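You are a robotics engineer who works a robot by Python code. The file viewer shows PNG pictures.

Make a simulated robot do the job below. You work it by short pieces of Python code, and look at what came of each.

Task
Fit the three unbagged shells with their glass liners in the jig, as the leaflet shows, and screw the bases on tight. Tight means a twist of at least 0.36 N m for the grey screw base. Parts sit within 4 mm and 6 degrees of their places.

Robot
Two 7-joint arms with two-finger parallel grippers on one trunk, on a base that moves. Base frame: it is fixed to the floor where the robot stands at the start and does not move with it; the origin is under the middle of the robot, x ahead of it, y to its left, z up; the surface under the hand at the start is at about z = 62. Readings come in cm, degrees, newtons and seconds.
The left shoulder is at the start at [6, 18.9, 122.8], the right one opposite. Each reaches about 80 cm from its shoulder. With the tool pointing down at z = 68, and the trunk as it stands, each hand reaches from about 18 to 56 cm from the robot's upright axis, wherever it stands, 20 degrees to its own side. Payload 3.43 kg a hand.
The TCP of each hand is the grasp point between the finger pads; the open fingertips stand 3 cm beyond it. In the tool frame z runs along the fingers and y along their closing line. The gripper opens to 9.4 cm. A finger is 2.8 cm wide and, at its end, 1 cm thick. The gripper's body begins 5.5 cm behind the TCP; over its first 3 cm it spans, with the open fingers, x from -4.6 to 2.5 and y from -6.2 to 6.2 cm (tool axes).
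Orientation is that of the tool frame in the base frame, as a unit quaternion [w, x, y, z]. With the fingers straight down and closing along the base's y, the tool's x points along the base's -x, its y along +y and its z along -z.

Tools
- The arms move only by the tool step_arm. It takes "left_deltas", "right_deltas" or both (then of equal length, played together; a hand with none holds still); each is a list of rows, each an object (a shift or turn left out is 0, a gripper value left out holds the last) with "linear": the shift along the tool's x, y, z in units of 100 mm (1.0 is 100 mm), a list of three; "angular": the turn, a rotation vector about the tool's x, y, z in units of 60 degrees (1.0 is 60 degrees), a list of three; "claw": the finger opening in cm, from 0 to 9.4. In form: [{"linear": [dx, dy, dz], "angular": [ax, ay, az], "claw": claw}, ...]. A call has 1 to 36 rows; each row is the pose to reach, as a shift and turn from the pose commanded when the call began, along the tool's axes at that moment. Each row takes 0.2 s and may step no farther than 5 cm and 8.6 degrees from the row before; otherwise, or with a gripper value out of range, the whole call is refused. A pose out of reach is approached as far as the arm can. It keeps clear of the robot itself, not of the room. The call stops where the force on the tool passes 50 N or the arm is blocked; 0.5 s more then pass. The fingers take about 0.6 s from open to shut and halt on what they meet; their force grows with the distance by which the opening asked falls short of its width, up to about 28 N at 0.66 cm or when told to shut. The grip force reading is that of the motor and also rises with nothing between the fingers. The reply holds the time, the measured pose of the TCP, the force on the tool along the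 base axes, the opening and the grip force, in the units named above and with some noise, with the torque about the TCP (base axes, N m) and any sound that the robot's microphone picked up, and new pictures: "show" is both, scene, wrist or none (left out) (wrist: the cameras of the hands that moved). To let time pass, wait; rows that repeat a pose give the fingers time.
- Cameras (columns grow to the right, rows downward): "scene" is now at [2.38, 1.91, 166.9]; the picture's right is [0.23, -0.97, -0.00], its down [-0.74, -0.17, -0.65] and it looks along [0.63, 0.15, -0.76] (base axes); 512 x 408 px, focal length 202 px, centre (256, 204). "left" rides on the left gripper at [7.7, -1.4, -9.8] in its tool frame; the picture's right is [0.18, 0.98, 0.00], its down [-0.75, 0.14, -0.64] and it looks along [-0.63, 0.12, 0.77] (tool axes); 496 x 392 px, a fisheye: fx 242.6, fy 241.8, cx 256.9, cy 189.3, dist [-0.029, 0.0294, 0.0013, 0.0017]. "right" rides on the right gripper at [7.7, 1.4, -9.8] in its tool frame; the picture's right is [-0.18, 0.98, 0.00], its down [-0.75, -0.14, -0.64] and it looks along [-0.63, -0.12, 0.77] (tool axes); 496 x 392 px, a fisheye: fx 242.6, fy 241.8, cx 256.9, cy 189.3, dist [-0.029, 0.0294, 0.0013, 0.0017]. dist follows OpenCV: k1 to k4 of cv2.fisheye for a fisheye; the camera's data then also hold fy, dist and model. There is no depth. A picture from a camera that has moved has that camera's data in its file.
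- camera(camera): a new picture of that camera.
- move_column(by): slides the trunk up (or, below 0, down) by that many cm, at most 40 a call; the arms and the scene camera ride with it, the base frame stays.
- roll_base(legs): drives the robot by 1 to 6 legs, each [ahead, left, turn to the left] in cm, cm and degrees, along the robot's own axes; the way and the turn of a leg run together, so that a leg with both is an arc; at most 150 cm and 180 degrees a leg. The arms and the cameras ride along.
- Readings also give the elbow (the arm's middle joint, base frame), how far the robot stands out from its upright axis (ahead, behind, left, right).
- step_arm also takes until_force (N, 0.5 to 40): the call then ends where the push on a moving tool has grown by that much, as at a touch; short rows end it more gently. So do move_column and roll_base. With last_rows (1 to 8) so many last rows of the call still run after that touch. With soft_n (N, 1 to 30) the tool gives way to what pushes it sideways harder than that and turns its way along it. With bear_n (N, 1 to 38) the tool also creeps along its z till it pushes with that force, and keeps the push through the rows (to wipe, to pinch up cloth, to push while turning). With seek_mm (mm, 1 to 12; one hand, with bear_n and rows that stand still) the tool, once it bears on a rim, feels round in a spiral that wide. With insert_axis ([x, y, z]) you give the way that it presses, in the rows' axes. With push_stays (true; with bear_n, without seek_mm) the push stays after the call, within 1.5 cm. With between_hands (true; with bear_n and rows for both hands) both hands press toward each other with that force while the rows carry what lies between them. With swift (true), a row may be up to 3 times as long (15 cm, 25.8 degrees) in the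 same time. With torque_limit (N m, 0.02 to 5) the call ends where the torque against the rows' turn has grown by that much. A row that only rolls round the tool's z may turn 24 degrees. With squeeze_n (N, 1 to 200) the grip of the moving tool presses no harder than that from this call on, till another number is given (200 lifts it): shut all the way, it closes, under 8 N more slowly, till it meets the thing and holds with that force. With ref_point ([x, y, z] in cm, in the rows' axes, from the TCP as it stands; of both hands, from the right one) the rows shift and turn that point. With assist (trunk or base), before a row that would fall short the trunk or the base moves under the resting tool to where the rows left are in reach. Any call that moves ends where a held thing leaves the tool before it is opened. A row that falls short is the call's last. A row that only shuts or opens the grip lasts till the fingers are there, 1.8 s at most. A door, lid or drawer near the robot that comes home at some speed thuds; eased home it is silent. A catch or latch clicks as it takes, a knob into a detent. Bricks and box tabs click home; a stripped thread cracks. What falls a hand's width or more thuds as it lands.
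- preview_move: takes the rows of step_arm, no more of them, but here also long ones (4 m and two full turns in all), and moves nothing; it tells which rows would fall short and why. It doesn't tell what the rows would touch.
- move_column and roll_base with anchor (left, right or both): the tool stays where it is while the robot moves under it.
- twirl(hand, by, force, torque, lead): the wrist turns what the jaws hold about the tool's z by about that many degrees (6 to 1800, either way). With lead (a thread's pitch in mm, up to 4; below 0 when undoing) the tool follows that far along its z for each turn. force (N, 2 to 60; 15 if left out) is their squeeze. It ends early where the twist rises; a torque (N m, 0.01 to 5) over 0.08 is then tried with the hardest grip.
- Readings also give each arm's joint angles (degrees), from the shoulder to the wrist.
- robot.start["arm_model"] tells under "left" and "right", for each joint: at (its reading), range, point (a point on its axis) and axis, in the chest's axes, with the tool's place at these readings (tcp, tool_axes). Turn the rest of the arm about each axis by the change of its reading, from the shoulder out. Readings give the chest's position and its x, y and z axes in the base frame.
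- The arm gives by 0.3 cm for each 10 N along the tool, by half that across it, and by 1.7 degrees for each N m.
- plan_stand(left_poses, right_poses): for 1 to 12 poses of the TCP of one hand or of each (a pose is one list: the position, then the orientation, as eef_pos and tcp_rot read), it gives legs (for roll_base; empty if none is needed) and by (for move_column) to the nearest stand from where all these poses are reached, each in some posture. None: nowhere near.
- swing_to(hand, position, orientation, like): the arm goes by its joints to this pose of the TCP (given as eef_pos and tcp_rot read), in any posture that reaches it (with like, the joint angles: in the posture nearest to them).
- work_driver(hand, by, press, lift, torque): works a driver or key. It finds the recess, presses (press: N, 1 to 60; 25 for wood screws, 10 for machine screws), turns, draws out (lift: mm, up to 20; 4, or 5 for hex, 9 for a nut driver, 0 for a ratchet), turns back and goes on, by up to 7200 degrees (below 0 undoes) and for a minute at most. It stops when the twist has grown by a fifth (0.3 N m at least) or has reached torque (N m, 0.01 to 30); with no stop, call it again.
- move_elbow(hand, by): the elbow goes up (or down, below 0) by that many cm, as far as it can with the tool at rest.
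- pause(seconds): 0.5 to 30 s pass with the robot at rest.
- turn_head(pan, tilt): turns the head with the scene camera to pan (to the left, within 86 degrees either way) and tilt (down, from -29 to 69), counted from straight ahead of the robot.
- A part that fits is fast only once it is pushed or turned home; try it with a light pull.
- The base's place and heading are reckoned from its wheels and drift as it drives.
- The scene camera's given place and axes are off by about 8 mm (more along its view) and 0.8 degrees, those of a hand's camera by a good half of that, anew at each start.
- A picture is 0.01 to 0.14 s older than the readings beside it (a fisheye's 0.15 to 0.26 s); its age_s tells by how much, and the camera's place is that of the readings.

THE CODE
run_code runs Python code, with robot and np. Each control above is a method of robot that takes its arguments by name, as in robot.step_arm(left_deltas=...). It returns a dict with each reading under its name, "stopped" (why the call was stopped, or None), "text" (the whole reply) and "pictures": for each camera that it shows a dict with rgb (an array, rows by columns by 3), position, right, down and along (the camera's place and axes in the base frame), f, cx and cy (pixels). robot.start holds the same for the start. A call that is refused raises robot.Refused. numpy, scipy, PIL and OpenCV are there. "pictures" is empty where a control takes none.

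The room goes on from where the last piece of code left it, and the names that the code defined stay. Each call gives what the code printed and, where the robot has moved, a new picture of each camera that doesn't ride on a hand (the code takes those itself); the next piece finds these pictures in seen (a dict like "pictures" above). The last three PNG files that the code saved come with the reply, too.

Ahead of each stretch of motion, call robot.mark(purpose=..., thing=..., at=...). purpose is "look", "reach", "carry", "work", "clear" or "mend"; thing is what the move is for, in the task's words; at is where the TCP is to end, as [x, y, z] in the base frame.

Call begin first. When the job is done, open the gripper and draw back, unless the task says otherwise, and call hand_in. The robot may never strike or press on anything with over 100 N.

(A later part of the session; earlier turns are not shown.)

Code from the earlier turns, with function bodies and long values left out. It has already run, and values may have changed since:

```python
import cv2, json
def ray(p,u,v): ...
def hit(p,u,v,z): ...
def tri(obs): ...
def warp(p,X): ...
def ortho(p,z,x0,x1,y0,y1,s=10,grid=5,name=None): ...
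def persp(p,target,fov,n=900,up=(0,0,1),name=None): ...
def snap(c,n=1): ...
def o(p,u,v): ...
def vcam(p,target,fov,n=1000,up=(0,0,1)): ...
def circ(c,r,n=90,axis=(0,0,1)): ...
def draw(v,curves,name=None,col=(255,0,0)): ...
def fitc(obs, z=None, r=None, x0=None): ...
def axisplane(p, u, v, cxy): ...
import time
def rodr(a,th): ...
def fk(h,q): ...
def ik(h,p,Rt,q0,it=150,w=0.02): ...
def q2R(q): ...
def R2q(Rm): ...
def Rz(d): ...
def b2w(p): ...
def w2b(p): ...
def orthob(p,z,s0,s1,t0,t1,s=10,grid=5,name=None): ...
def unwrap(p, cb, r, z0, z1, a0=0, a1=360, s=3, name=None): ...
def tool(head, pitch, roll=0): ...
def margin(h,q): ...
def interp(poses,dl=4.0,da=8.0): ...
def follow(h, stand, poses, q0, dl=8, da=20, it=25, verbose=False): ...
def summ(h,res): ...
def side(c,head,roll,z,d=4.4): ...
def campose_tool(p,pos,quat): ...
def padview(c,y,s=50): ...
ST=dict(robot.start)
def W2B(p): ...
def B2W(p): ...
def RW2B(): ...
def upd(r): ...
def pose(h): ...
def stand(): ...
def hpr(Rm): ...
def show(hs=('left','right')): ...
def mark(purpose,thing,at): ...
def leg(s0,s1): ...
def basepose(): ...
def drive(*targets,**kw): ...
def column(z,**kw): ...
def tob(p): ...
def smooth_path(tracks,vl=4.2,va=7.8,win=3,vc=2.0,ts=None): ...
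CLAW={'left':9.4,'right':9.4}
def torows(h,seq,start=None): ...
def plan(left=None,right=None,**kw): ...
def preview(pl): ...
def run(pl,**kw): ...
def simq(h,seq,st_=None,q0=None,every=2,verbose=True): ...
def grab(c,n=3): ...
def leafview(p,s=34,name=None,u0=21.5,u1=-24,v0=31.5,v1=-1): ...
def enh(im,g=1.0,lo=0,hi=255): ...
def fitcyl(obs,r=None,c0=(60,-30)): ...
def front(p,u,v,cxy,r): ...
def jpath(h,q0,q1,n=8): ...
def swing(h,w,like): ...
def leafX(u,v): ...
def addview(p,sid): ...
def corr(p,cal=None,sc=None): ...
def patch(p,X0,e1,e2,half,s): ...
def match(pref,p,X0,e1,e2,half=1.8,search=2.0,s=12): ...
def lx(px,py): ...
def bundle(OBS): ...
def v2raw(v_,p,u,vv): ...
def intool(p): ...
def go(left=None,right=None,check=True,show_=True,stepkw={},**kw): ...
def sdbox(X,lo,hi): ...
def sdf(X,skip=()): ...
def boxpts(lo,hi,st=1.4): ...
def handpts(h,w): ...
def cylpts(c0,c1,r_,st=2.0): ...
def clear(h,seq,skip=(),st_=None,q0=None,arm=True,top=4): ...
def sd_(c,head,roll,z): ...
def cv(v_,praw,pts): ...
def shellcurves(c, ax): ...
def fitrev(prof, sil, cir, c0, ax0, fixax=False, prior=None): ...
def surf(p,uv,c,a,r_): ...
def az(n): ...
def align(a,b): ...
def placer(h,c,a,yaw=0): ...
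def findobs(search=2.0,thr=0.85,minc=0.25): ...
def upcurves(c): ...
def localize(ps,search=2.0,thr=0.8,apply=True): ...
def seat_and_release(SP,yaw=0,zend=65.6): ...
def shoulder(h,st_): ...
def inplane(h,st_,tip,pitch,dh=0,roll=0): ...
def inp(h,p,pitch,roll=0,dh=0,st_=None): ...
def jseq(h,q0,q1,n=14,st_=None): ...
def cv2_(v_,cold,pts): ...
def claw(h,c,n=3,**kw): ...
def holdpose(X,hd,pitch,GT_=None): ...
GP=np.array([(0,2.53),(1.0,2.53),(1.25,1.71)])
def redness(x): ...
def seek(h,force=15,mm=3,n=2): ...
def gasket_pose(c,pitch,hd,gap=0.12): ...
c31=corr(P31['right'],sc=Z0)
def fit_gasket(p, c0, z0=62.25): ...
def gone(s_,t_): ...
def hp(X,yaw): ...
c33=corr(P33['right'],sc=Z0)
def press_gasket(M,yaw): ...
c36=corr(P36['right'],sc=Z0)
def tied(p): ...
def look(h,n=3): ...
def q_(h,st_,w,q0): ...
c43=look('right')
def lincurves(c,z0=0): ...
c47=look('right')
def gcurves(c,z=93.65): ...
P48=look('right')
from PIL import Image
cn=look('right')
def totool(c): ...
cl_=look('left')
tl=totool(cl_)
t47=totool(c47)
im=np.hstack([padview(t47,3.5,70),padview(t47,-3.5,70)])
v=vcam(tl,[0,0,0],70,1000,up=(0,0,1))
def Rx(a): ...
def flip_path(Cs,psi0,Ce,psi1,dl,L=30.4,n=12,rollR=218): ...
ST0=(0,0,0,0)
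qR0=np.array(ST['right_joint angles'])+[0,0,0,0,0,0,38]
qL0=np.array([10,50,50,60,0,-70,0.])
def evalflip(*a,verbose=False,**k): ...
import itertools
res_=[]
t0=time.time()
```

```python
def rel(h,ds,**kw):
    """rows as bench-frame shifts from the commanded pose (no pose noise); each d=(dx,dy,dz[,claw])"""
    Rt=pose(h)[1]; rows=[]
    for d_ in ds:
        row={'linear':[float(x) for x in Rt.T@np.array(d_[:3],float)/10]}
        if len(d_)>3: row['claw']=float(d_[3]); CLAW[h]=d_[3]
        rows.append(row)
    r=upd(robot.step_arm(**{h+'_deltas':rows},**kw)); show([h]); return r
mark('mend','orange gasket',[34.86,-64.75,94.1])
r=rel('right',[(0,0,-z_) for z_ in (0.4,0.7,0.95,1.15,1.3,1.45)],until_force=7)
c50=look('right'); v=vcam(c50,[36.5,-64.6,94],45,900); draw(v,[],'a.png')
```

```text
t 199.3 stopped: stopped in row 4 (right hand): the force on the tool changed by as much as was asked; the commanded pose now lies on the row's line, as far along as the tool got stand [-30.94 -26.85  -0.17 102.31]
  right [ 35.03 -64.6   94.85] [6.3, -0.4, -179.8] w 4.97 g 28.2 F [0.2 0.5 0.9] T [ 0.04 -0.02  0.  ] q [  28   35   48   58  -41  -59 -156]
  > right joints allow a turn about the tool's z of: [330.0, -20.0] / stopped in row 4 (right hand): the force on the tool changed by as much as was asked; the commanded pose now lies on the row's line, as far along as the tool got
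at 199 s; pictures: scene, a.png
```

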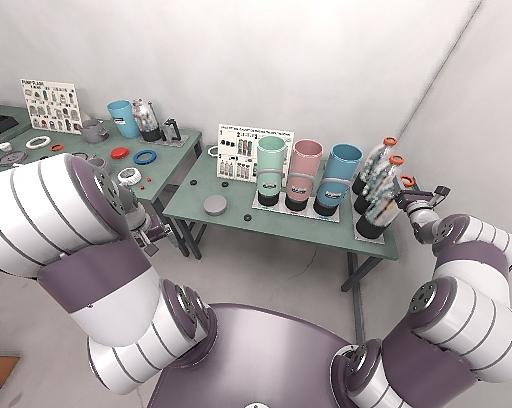

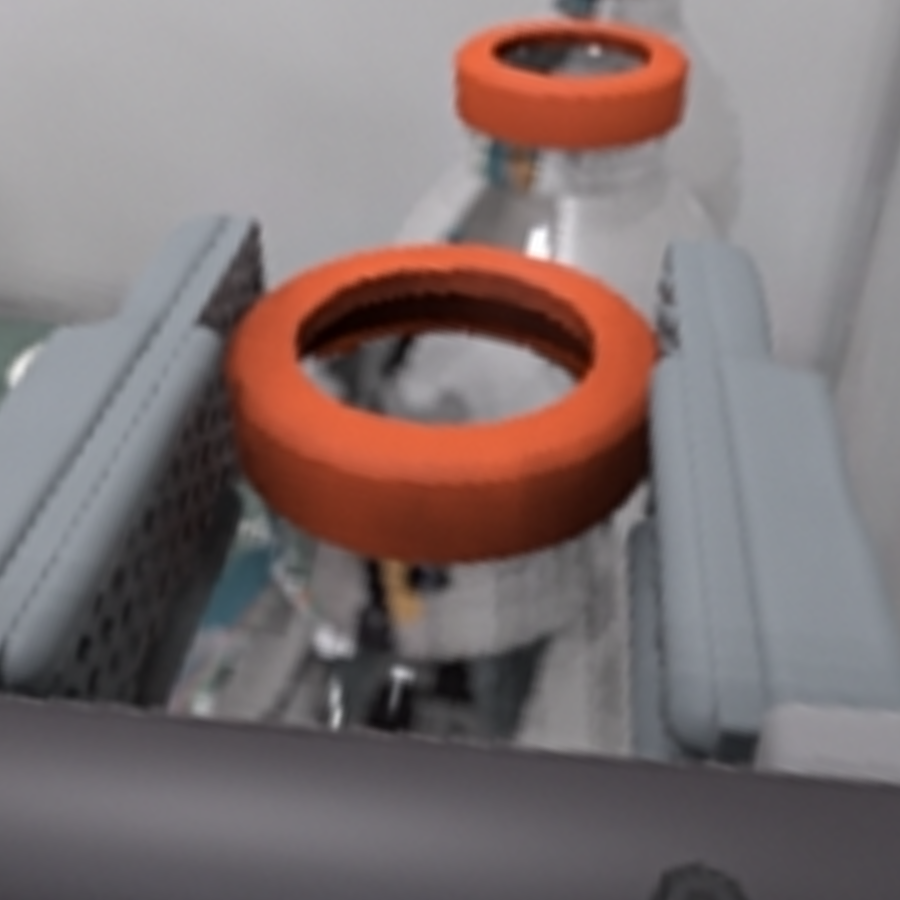

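```python
print(type(P48), list(P48.keys())[:6] if isinstance(P48,dict) else len(P48))
c50=look('right',6)
v=vcam(c50,[36.5,-64.6,94],36,900); v['rgb']=enh(v['rgb'],0.9); 
draw(v,[],'a.png')
p48=tied(P48) if 'rgb' in P48 else tied(P48['right'])
v48=vcam(p48,[36.5,-64.6,93.3],36,900); draw(v48,[],'b.png')
vn=vcam(cn,[36.5,-64.6,94.4],36,900); draw(vn,[],'c.png')
print(p48['tcp'][0],cn['tcp'][0],c50['tcp'][0])
```

```text
<class 'dict'> ['position', 'right', 'down', 'along', 'f', 'cx']
[ 34.8597762  -64.75929389  94.16      ] [ 34.93726587 -64.70548542  95.32      ] [ 35.02527755 -64.6017842   94.85      ]
at 199 s; pictures: a.png, b.png, c.png
```

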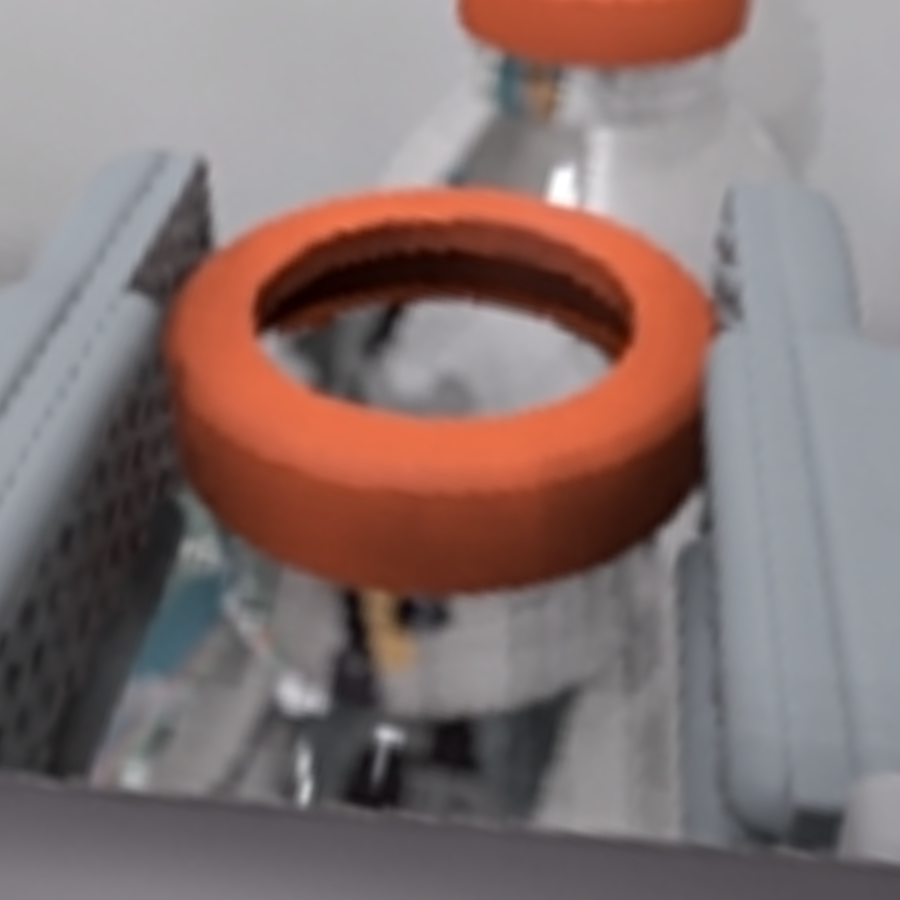

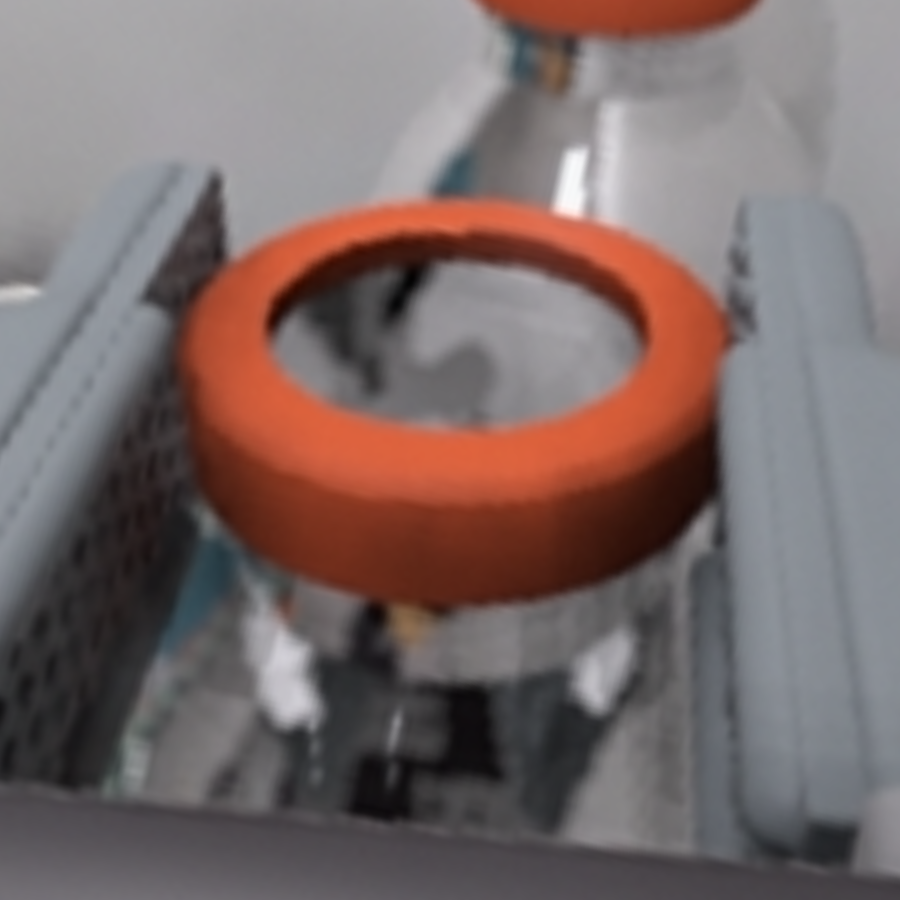

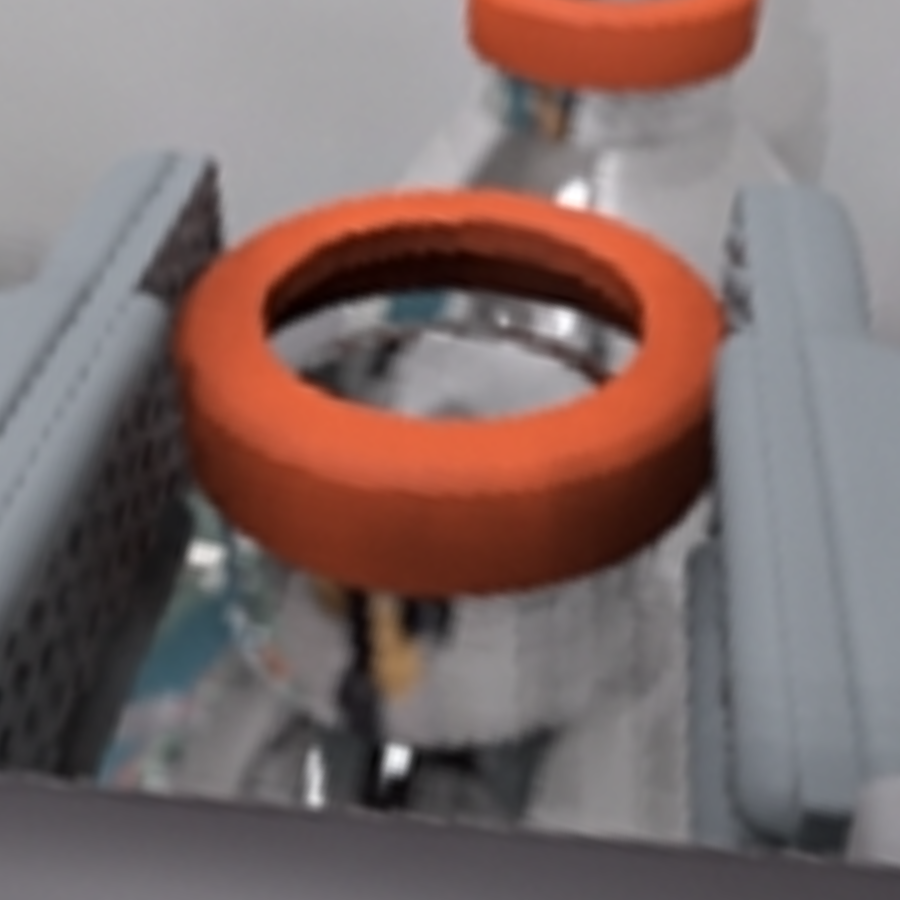

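```python
r=seek('right',15,3)
c51=look('right',4); v=vcam(c51,[36.5,-64.6,93.3],36,900); draw(v,[],'a.png')
tp,Rt=pose('right'); print(tp+Rt@[0,0,1.6])
```

```text
t 202.3 stopped: stopped in row 2 (right hand): it sank and bears again, or is held from two sides; the commanded pose is now the measured one stand [-30.93 -26.85  -0.16 102.3 ]
  right [ 35.03 -64.67  94.2 ] [6.3, -0.3, 179.8] w 4.97 g 28.3 F [0.2 0.5 1.6] T [0.08 0.06 0.02] q [  28   36   48   57  -41  -60 -156]
  > right joints allow a turn about the tool's z of: [330.0, -20.0] / the right tool went since the first touch: [0.08, -0.01, -0.65] / heard: snap / stopped in row 2 (right hand): it sank and bears again, or is held from two sides; the commanded pose is now the measured one
[ 36.61960757 -64.49403908  94.20759923]
at 202 s; pictures: scene, a.png
```

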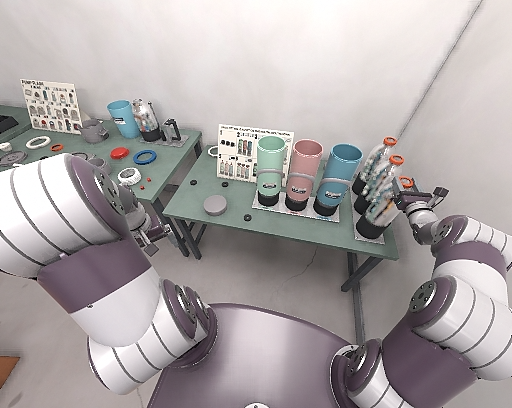

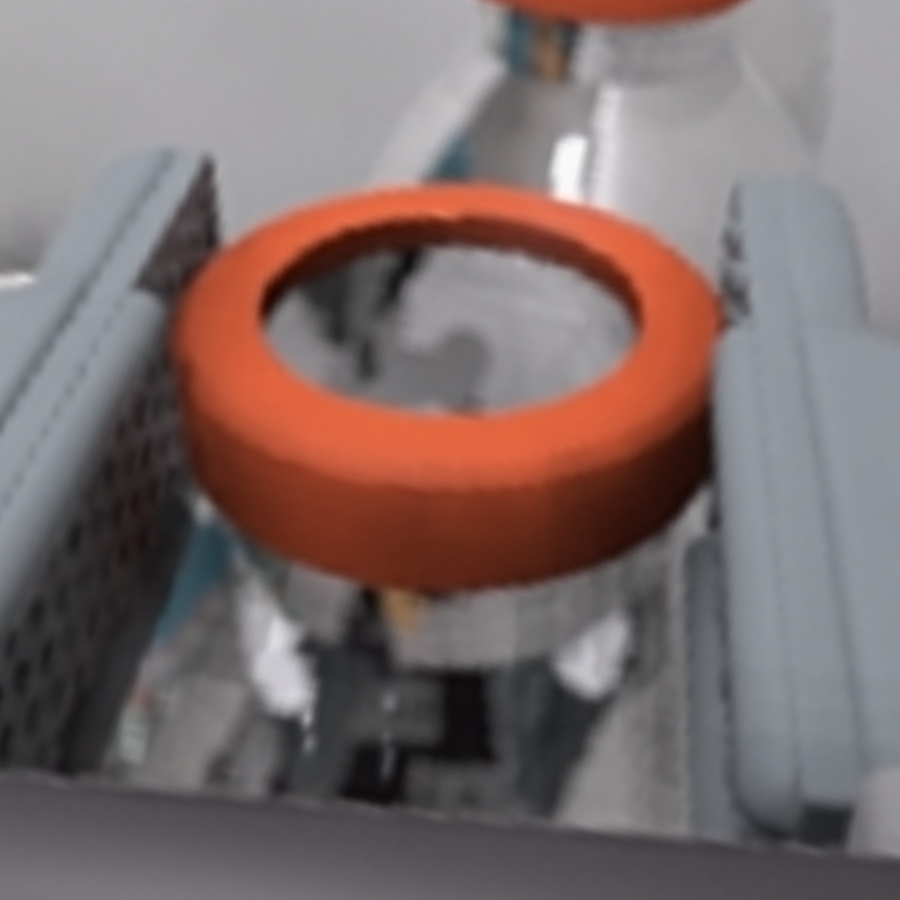

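```python
gb=[(190,463),(250,533),(340,578),(450,591),(560,573),(650,528),(705,468)]
ti=[(262,313),(300,370),(450,418),(600,380),(641,320),(450,213),(350,230),(560,237)]
print('bottom edge',fitc([(v,gb)],r=2.53,x0=93.7)); print('top inner',fitc([(v,ti)],r=1.71,x0=95))
sil=[(174,340),(180,420),(722,340)]
cg_,ag_=fitrev(GP,[(v,[(174,345),(181,420),(721,345)])],[(v,0,2.53,gb),(v,1.25,1.71,ti)],np.array([36.6,-64.5,93.75]),[0,0,1],fixax=True)
for z_ in (92.4,92.55,92.7,92.85): print(z_,[round(float(np.hypot(*(hit(v,*uv,z_)[:2]-cg_[:2]))),2) for uv in [(400,663),(460,667),(530,660)]])
draw(v,[circ(cg_,2.53),circ(cg_+[0,0,1.25],1.71),circ([*cg_[:2],92.6],2.2)],'a.png')
tp,Rt=c51['tcp']; print(Rt.T@(cg_-tp))
```

```text
bottom edge (array([ 36.68, -64.54,  93.59,   2.53]), np.float64(0.025))
top inner (array([ 36.33, -64.66,  95.06,   1.71]), np.float64(0.043))
fit [ 36.38 -64.62  93.9 ] [0. 0. 1.] tilt 0.0 res [ 0.1  -0.03  0.04  0.04  0.02 -0.03 -0.03  0.    0.05  0.05  0.03 -0.04
 -0.14 -0.12 -0.02  0.08  0.1   0.12]
92.4 [1.95, 1.95, 2.0]
92.55 [2.1, 2.1, 2.14]
92.7 [2.24, 2.25, 2.27]
92.85 [2.38, 2.39, 2.41]
[-0.30938099  0.10155581  1.34799844]
at 202 s; pictures: a.png
```

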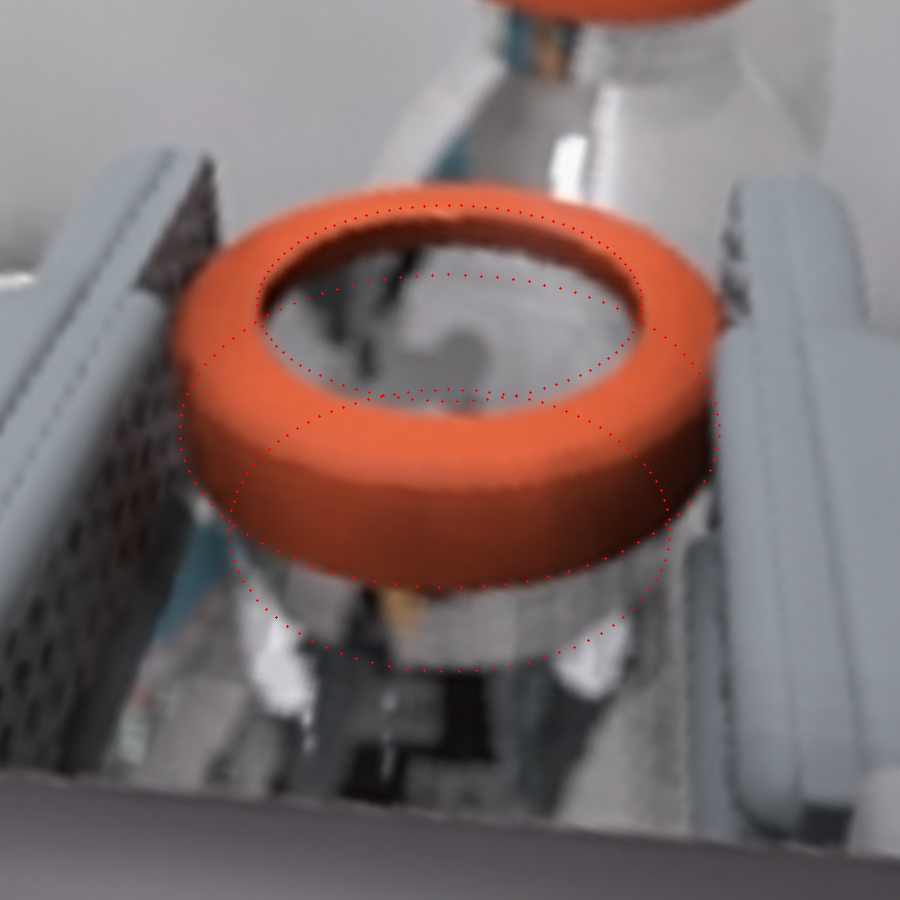

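```python
vt=dict(v); vt['tcp']=c51['tcp']; vt=totool(vt)
print(vt['position'])
def hitx(p,u,v_,x):
    o_=np.array(p['position']); d=ray(p,u,v_); return (o_+d*(x-o_[0])/d[0]).round(2)
print('pad top edge R',[hitx(vt,*uv,1.35) for uv in [(736,190),(745,300)]])
print('pad top edge L',[hitx(vt,*uv,1.35) for uv in [(200,158),(135,280)]])
print('upper rail R',[hitx(vt,*uv,1.05) for uv in [(714,360),(716,500),(722,740)]])
print('lower rail R',[hitx(vt,*uv,-1.05) for uv in [(680,560),(680,700),(680,820)]])
print('upper rail L',[hitx(vt,*uv,0.9) for uv in [(165,320),(90,480),(10,660)]])
print('lower rail L',[hitx(vt,*uv,-1.2) for uv in [(183,520),(140,640),(90,760)]])
c52=look('right',8); t52=totool(c52)
vv=vcam(t52,[0,2.3,-1],34,1000,up=(0,0,1)); vv['rgb']=enh(vv['rgb'],0.8); draw(vv,[],'a.png')
vv2=vcam(t52,[0,-2.3,-1],34,1000,up=(0,0,1)); vv2['rgb']=enh(vv2['rgb'],0.7); draw(vv2,[],'b.png')
```

```text
[ 7.26766606  1.38823475 -9.31916764]
pad top edge R [array([1.35, 2.67, 2.84]), array([1.35, 2.64, 0.8 ])]
pad top edge L [array([ 1.35, -2.56,  2.98]), array([ 1.35, -2.49,  0.58])]
upper rail R [array([1.05, 2.4 , 0.33]), array([ 1.05,  2.35, -1.5 ]), array([ 1.05,  2.31, -3.74])]
lower rail R [array([-1.05,  2.33,  0.23]), array([-1.05,  2.3 , -1.47]), array([-1.05,  2.28, -2.67])]
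upper rail L [array([ 0.9 , -2.32,  0.68]), array([ 0.9 , -2.24, -1.59]), array([ 0.9 , -2.15, -3.45])]
lower rail L [array([-1.2 , -2.36,  0.46]), array([-1.2 , -2.29, -1.15]), array([-1.2 , -2.29, -2.49])]
at 202 s; pictures: a.png, b.png
```

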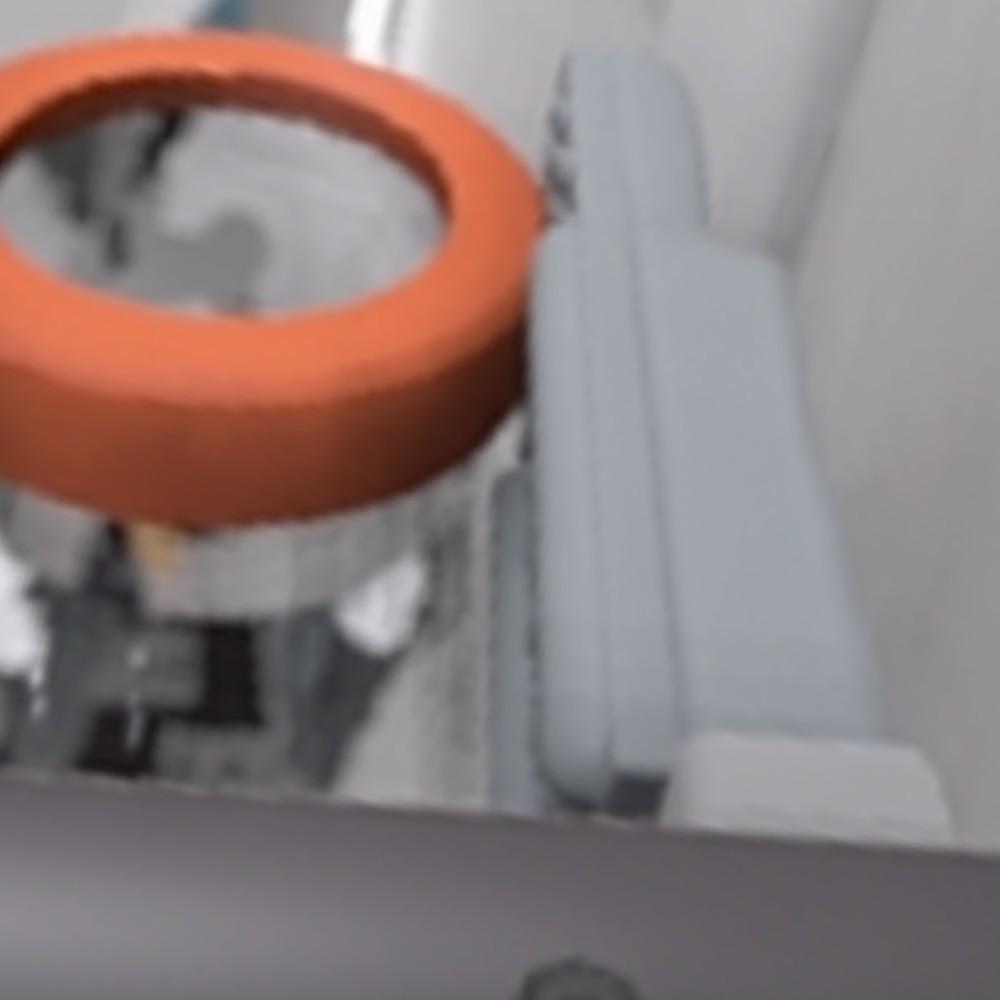

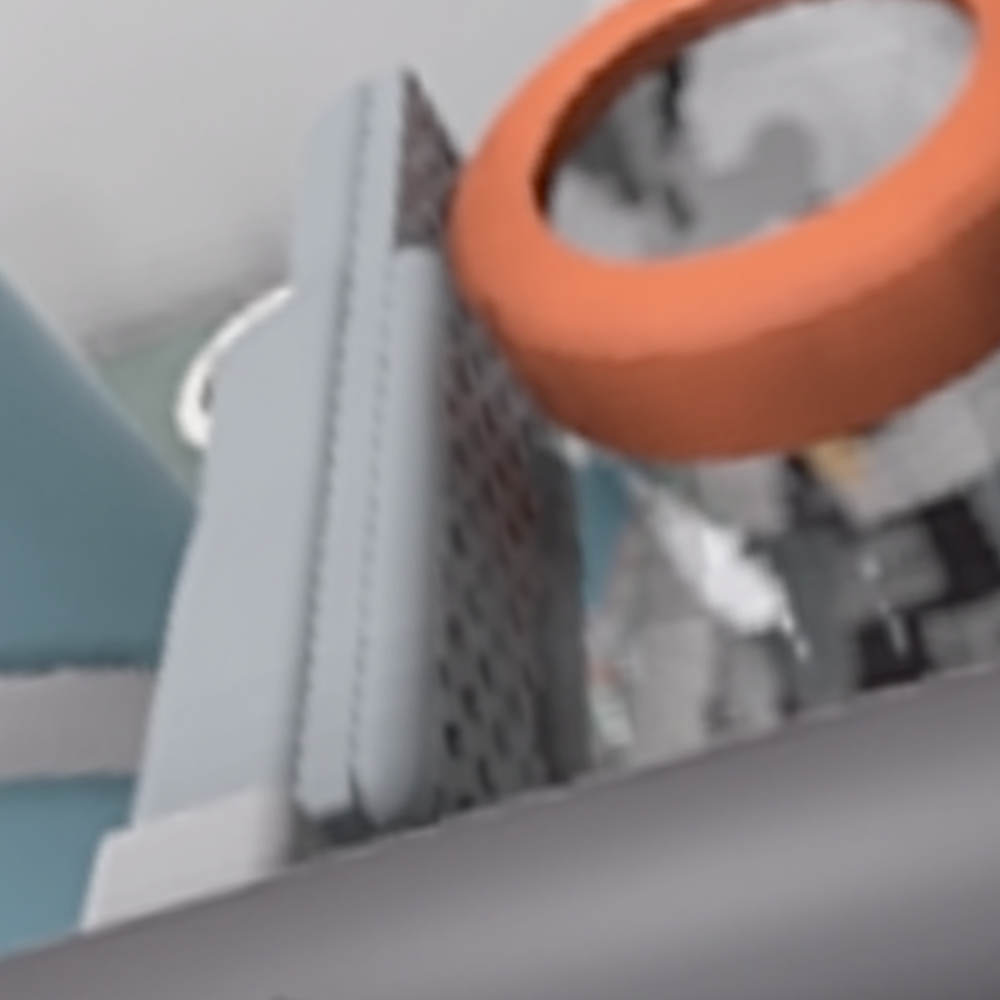

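```python
tp,Rt=pose('right'); f=Rt[:,2].copy(); f[2]=0; f/=np.linalg.norm(f)
mark('reach','glass liner',tp+1.75*f+[0,0,0.18])
d1=1.75*f+[0,0,0.18]
r=rel('right',[(0,0,0,5.8),(0,0,0.02,6.2),(*(0.3*d1),6.2),(*(0.75*d1),6.2),(*d1,6.2),(*d1,5.6),(*d1,3.5),(*d1,3.5),(*d1,3.5)])
print(ST['right_mean force'])
c53=look('right',6); v=vcam(c53,[36.45,-64.6,93.6],44,900); draw(v,[],'a.png')
```

```text
t 206.3 stopped: None stand [-30.94 -26.85  -0.16 102.32]
  right [ 36.64 -64.47  94.24] [6.2, -0.5, 179.4] w 4.98 g 27.6 F [-0.8  0.8  0.9] T [0.04 0.02 0.02] q [  27   39   46   54  -40  -57 -156]
  > right joints allow a turn about the tool's z of: [330.0, -20.0]
[-0.38, 0.09, 0.75]
at 206 s; pictures: scene, a.png
```

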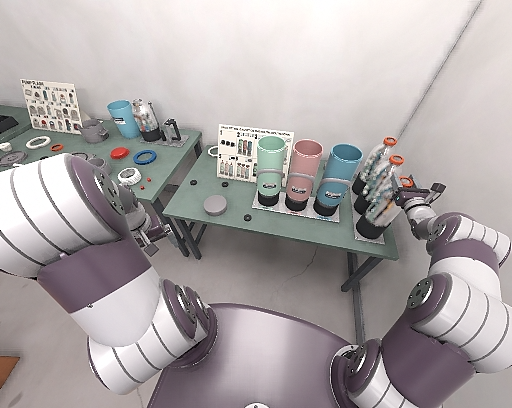

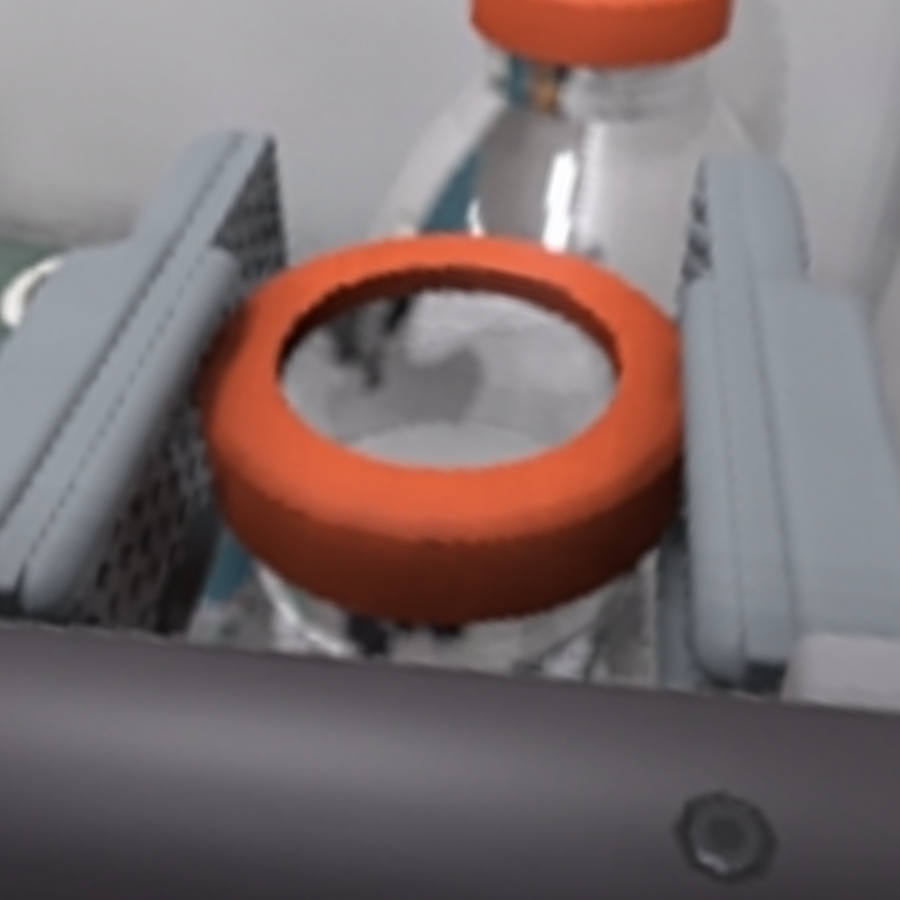

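```python
mark('carry','glass liner',pose('right')[0]+[0,0,0.5])
for i in range(6):
    Rt=pose('right')[1]; row={'linear':[float(x) for x in Rt.T@np.array([0,0,0.05])/10]}
    r=upd(robot.step_arm(right_deltas=[row]*3))
    hd_=[l for l in r['text'].split('\n') if 'heard' in l]
    print(i,pose('right')[0].round(2),r['right_mean force'],r['right_width'],hd_,r['stopped'])
    if hd_ or r['stopped']: break
c54=look('right',4); v=vcam(c54,[36.45,-64.6,93.6],44,900); draw(v,[],'a.png')
```

```text
0 [ 36.64 -64.47  94.24] [-0.17, 0.13, 1.16] 4.98 [] None
1 [ 36.64 -64.52  94.24] [0.34, 0.73, 0.05] 4.98 [] None
2 [ 36.64 -64.52  94.24] [-0.33, 0.02, -0.61] 4.98 [] None
3 [ 36.75 -64.6   94.42] [0.27, -0.05, -2.1] 4.98 [] None
4 [ 36.75 -64.6   94.43] [-0.29, -0.58, -2.31] 4.98 [] None
5 [ 36.83 -64.56  94.53] [0.18, 0.41, -2.01] 4.98 [] None
at 211 s; pictures: scene, a.png
```

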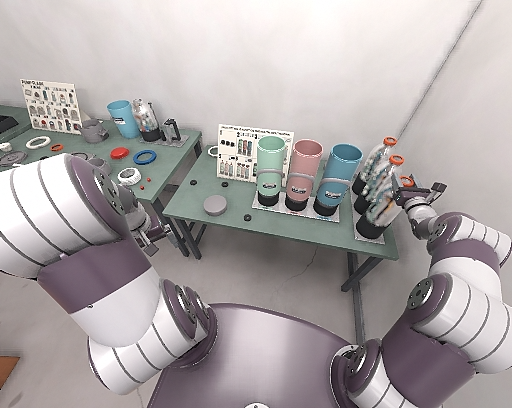

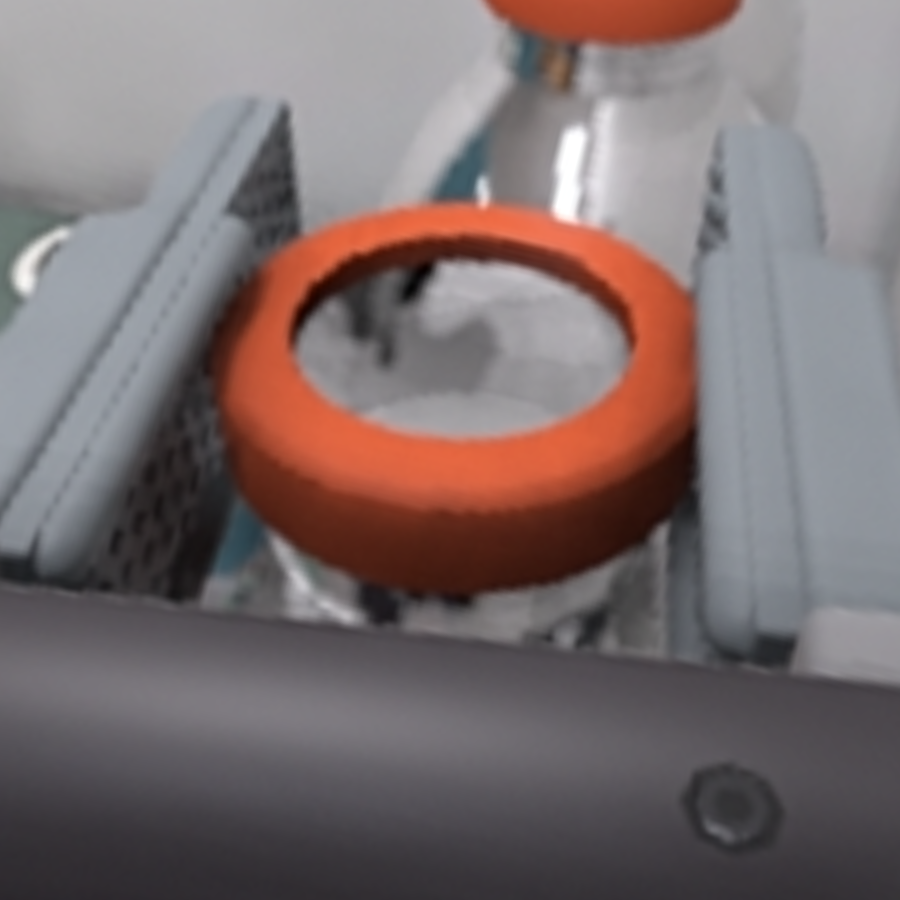

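```python
va_=vcam(totool(c53),[-0.5,0,-1.5],50,700,up=(0,0,1)); vb_=vcam(totool(c54),[-0.5,0,-1.5],50,700,up=(0,0,1))
Image.fromarray(np.hstack([va_['rgb'],vb_['rgb']])).save('a.png')
df=np.abs(va_['rgb'].astype(float)-vb_['rgb']).mean(2); Image.fromarray(np.clip(df*5,0,255).astype('uint8')).save('b.png')
r=upd(robot.pause(seconds=1.0)); print(r['right_mean force'],r['right_torque'])
```

```text
[-0.02, -0.05, -2.08] [-0.04, -0.02, 0.01]
at 212 s; pictures: scene, a.png, b.png
```

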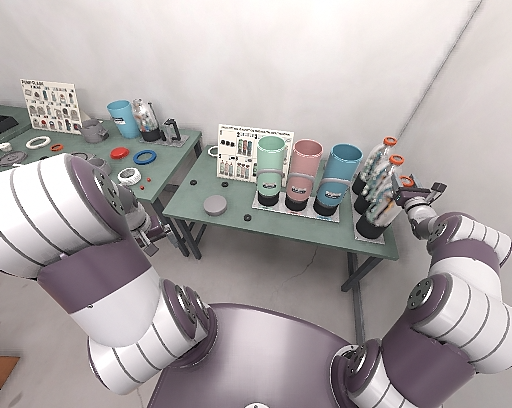

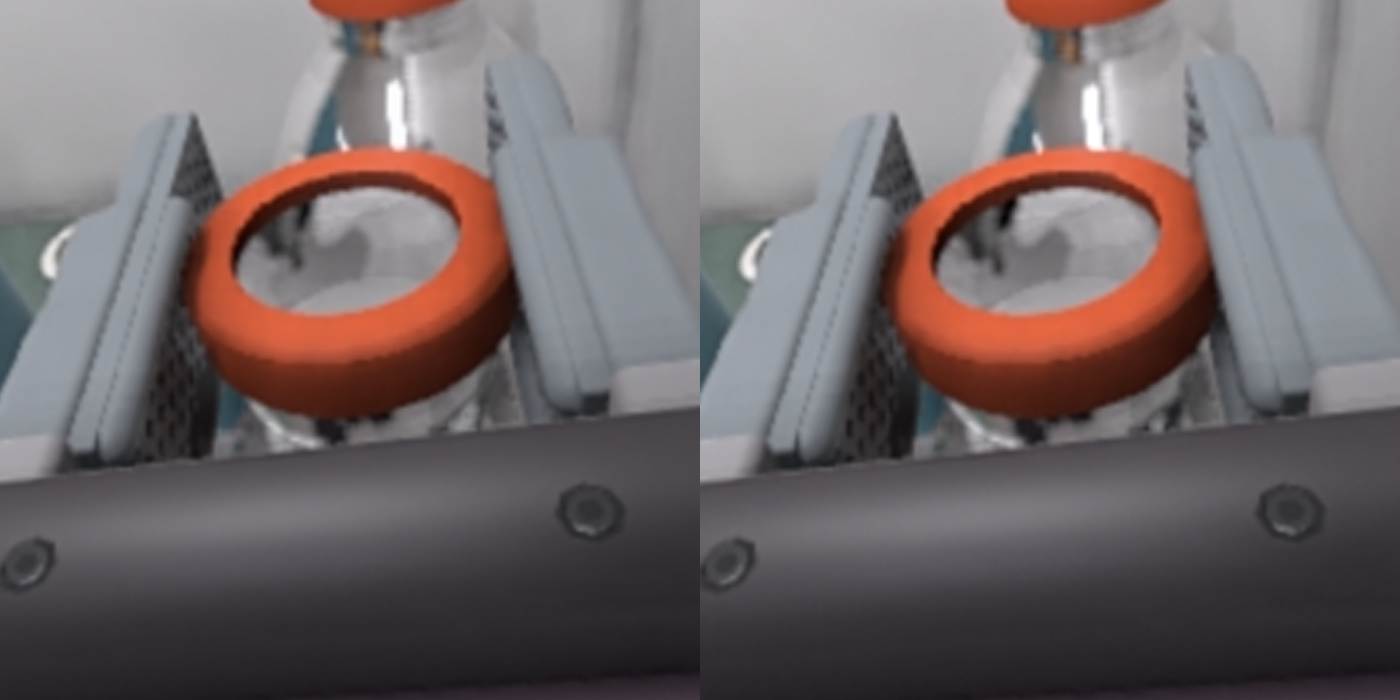

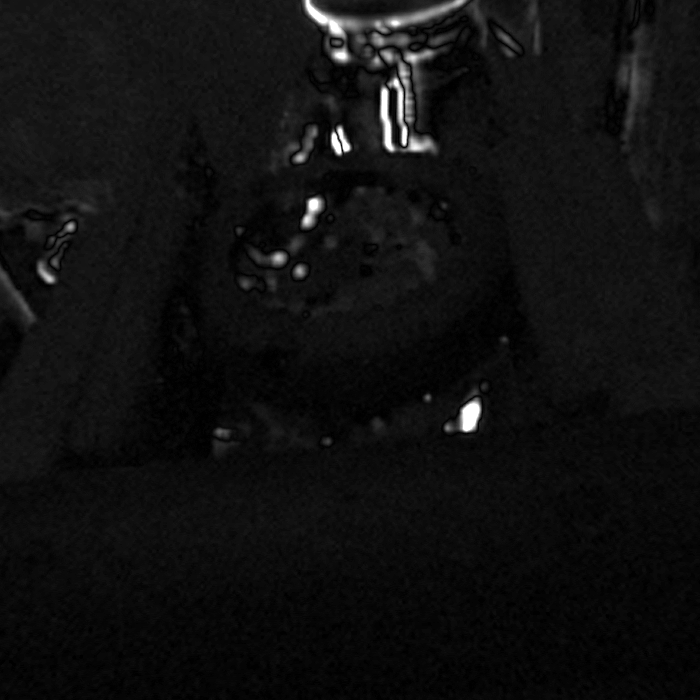

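```python
tp,Rt=pose('right'); f=Rt[:,2].copy(); f[2]=0; f/=np.linalg.norm(f)
mark('carry','glass liner',tp-0.6*f+[0,0,0.4])
def stepmean(h,d_,n=3,**kw):
    Rt=pose(h)[1]; row={'linear':[float(x) for x in Rt.T@np.array(d_,float)/10]}
    r=upd(robot.step_arm(**{h+'_deltas':[row]*n},**kw))
    hd_=[l for l in r['text'].split('\n') if 'heard' in l]
    print(pose(h)[0].round(2),'Fm',(RW2B()@np.array(r.get(h+'_mean force',r[h+'_wrist_force']))).round(2),'T',(RW2B()@np.array(r[h+'_torque'])).round(2),r[h+'_width'],hd_,r['stopped'])
    return r,bool(hd_)
for i in range(5):
    r,hd_=stepmean('right',-0.2*f)
    if hd_ or np.hypot(*r['right_mean force'][:2])>1.2: break
```

```text
[ 36.57 -64.59  94.6 ] Fm [ 0.15  0.3  -0.88] T [ 0.02  0.01 -0.01] 4.97 ['heard: pop'] None
at 212 s; pictures: scene
```

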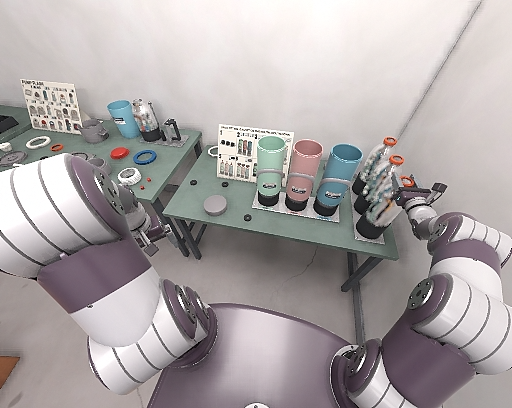

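```python
def planeview(c,cxy,z0,z1,half=7,s=60):
    o_=np.array(c['position']); e=np.array([cxy[0]-o_[0],cxy[1]-o_[1],0]); e/=np.linalg.norm(e); n=np.array([e[1],-e[0],0])
    us=np.arange(-half,half,1/s); zs=np.arange(z1,z0,-1/s)
    X=np.array([cxy[0],cxy[1],0])+us[None,:,None]*n+zs[:,None,None]*np.array([0,0,1.])
    im=warp(c,X).copy()
    for z_ in range(int(z0)+1,int(z1)): 
        cv2.putText(im,str(z_),(0,int((z1-z_)*s)+4),0,0.45,(255,0,0),1)
        for u_ in(-5,-4,4,5): cv2.drawMarker(im,(int((u_+half)*s),int((z1-z_)*s)),(255,0,0),cv2.MARKER_CROSS,4,1)
    return im
Image.fromarray(planeview(c43,[36.5,-64.35],80,93,7,70)).save('a.png')
Image.fromarray(planeview(c47,[36.45,-64.6],80,96,7,60)).save('b.png')
print(np.round(c31['position']),np.round(c36['position']))
Image.fromarray(planeview(c33,[36.5,-64.35],78,96,8,55)).save('c.png')
```

```text
[ 23. -40.  81.] [ 23. -27.  79.]
at 212 s; pictures: a.png, b.png, c.png
```

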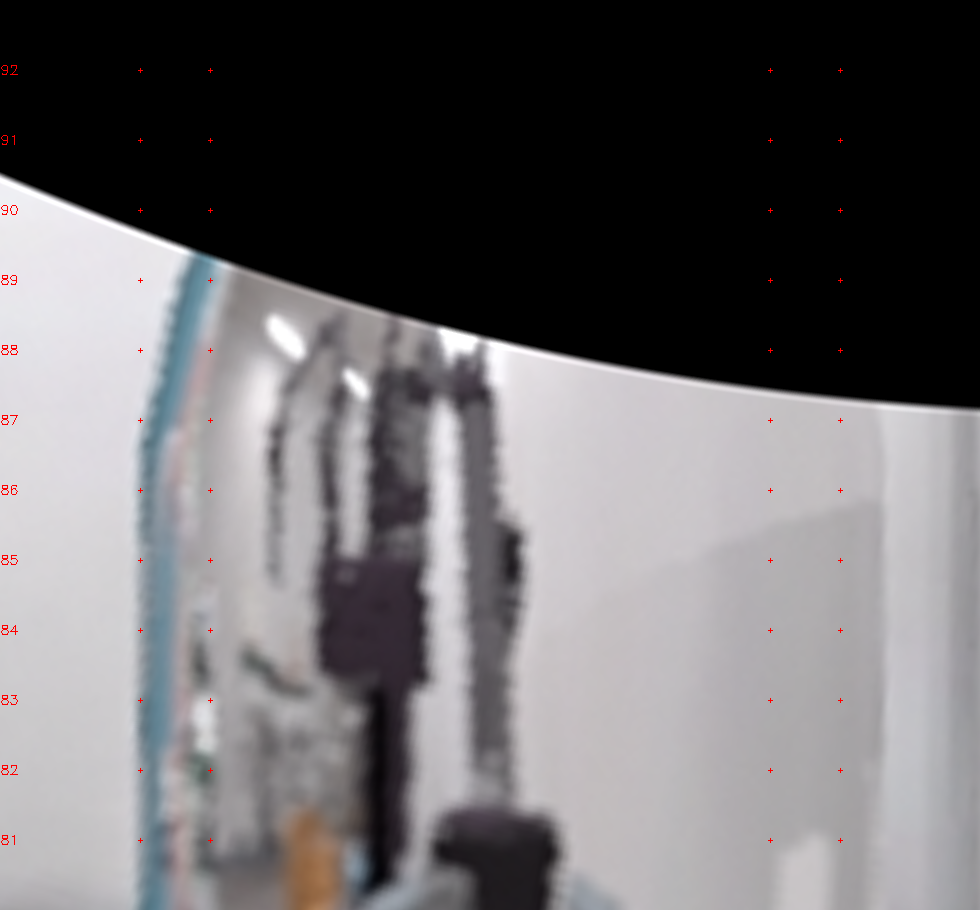

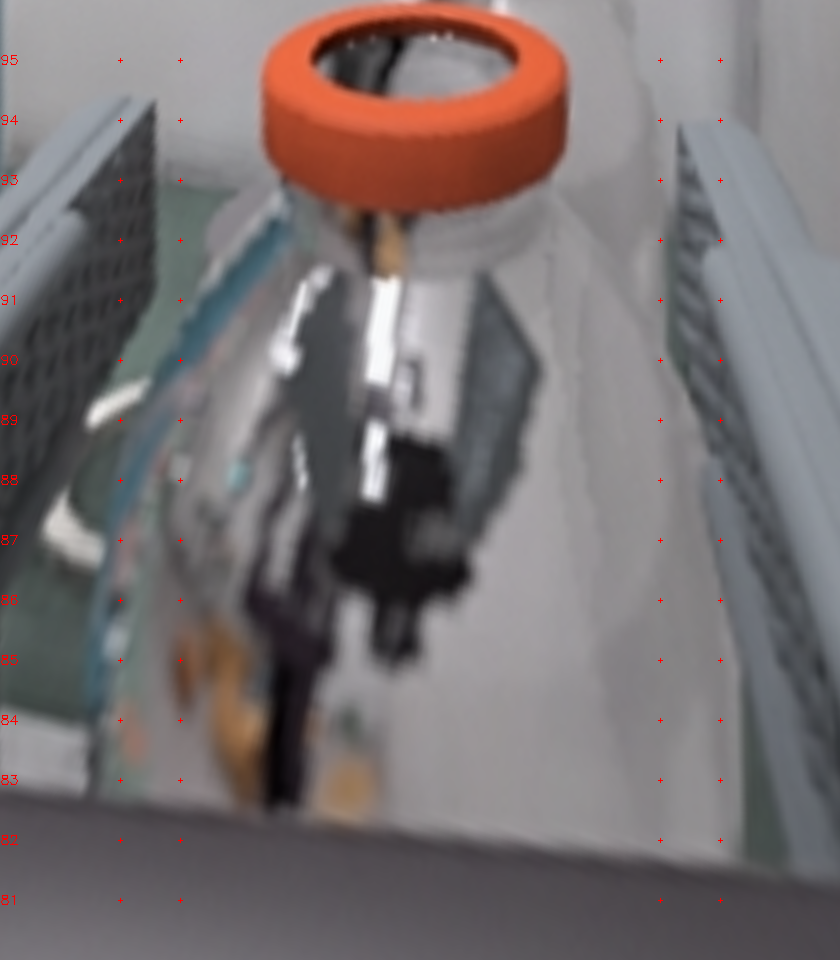

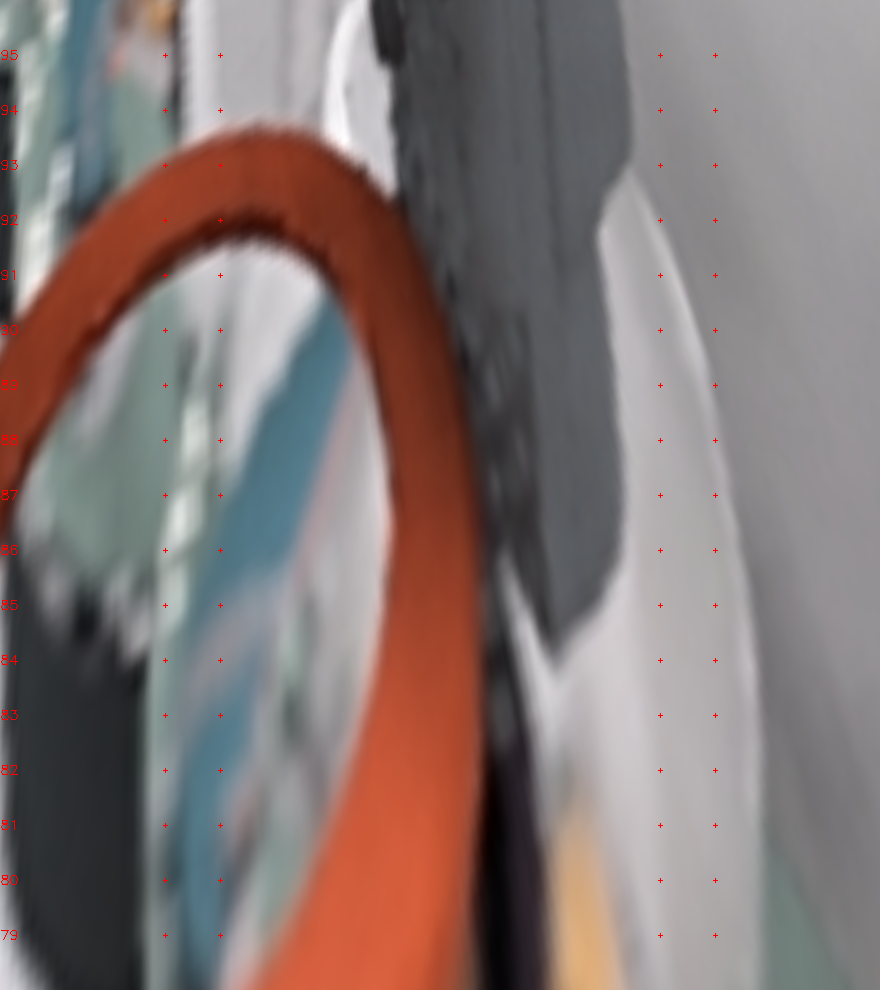

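```python
tp,Rt=pose('right'); f=Rt[:,2].copy(); f[2]=0; f/=np.linalg.norm(f)
mark('mend','orange gasket',[tp[0],tp[1],94.15])
r=rel('right',[(*(0.05*f[:2]),-z_) for z_ in (0.2,0.35,0.5,0.6,0.7)],until_force=12)
c55=look('right',4); va_=vcam(totool(c53),[-0.5,0,-1.5],50,600,up=(0,0,1)); vb_=vcam(totool(c55),[-0.5,0,-1.5],50,600,up=(0,0,1))
Image.fromarray(np.hstack([va_['rgb'],vb_['rgb']])).save('a.png')
```

```text
t 213.6 stopped: None stand [-30.96 -26.78  -0.16 102.32]
  right [ 36.57 -64.53  94.52] [6.4, -0.6, 179.4] w 4.97 g 28.0 F [0.2 0.7 8. ] T [-0.04  0.15  0.  ] q [  27   39   46   54  -40  -58 -156]
  > right joints allow a turn about the tool's z of: [330.0, -20.0]
at 214 s; pictures: scene, a.png
```

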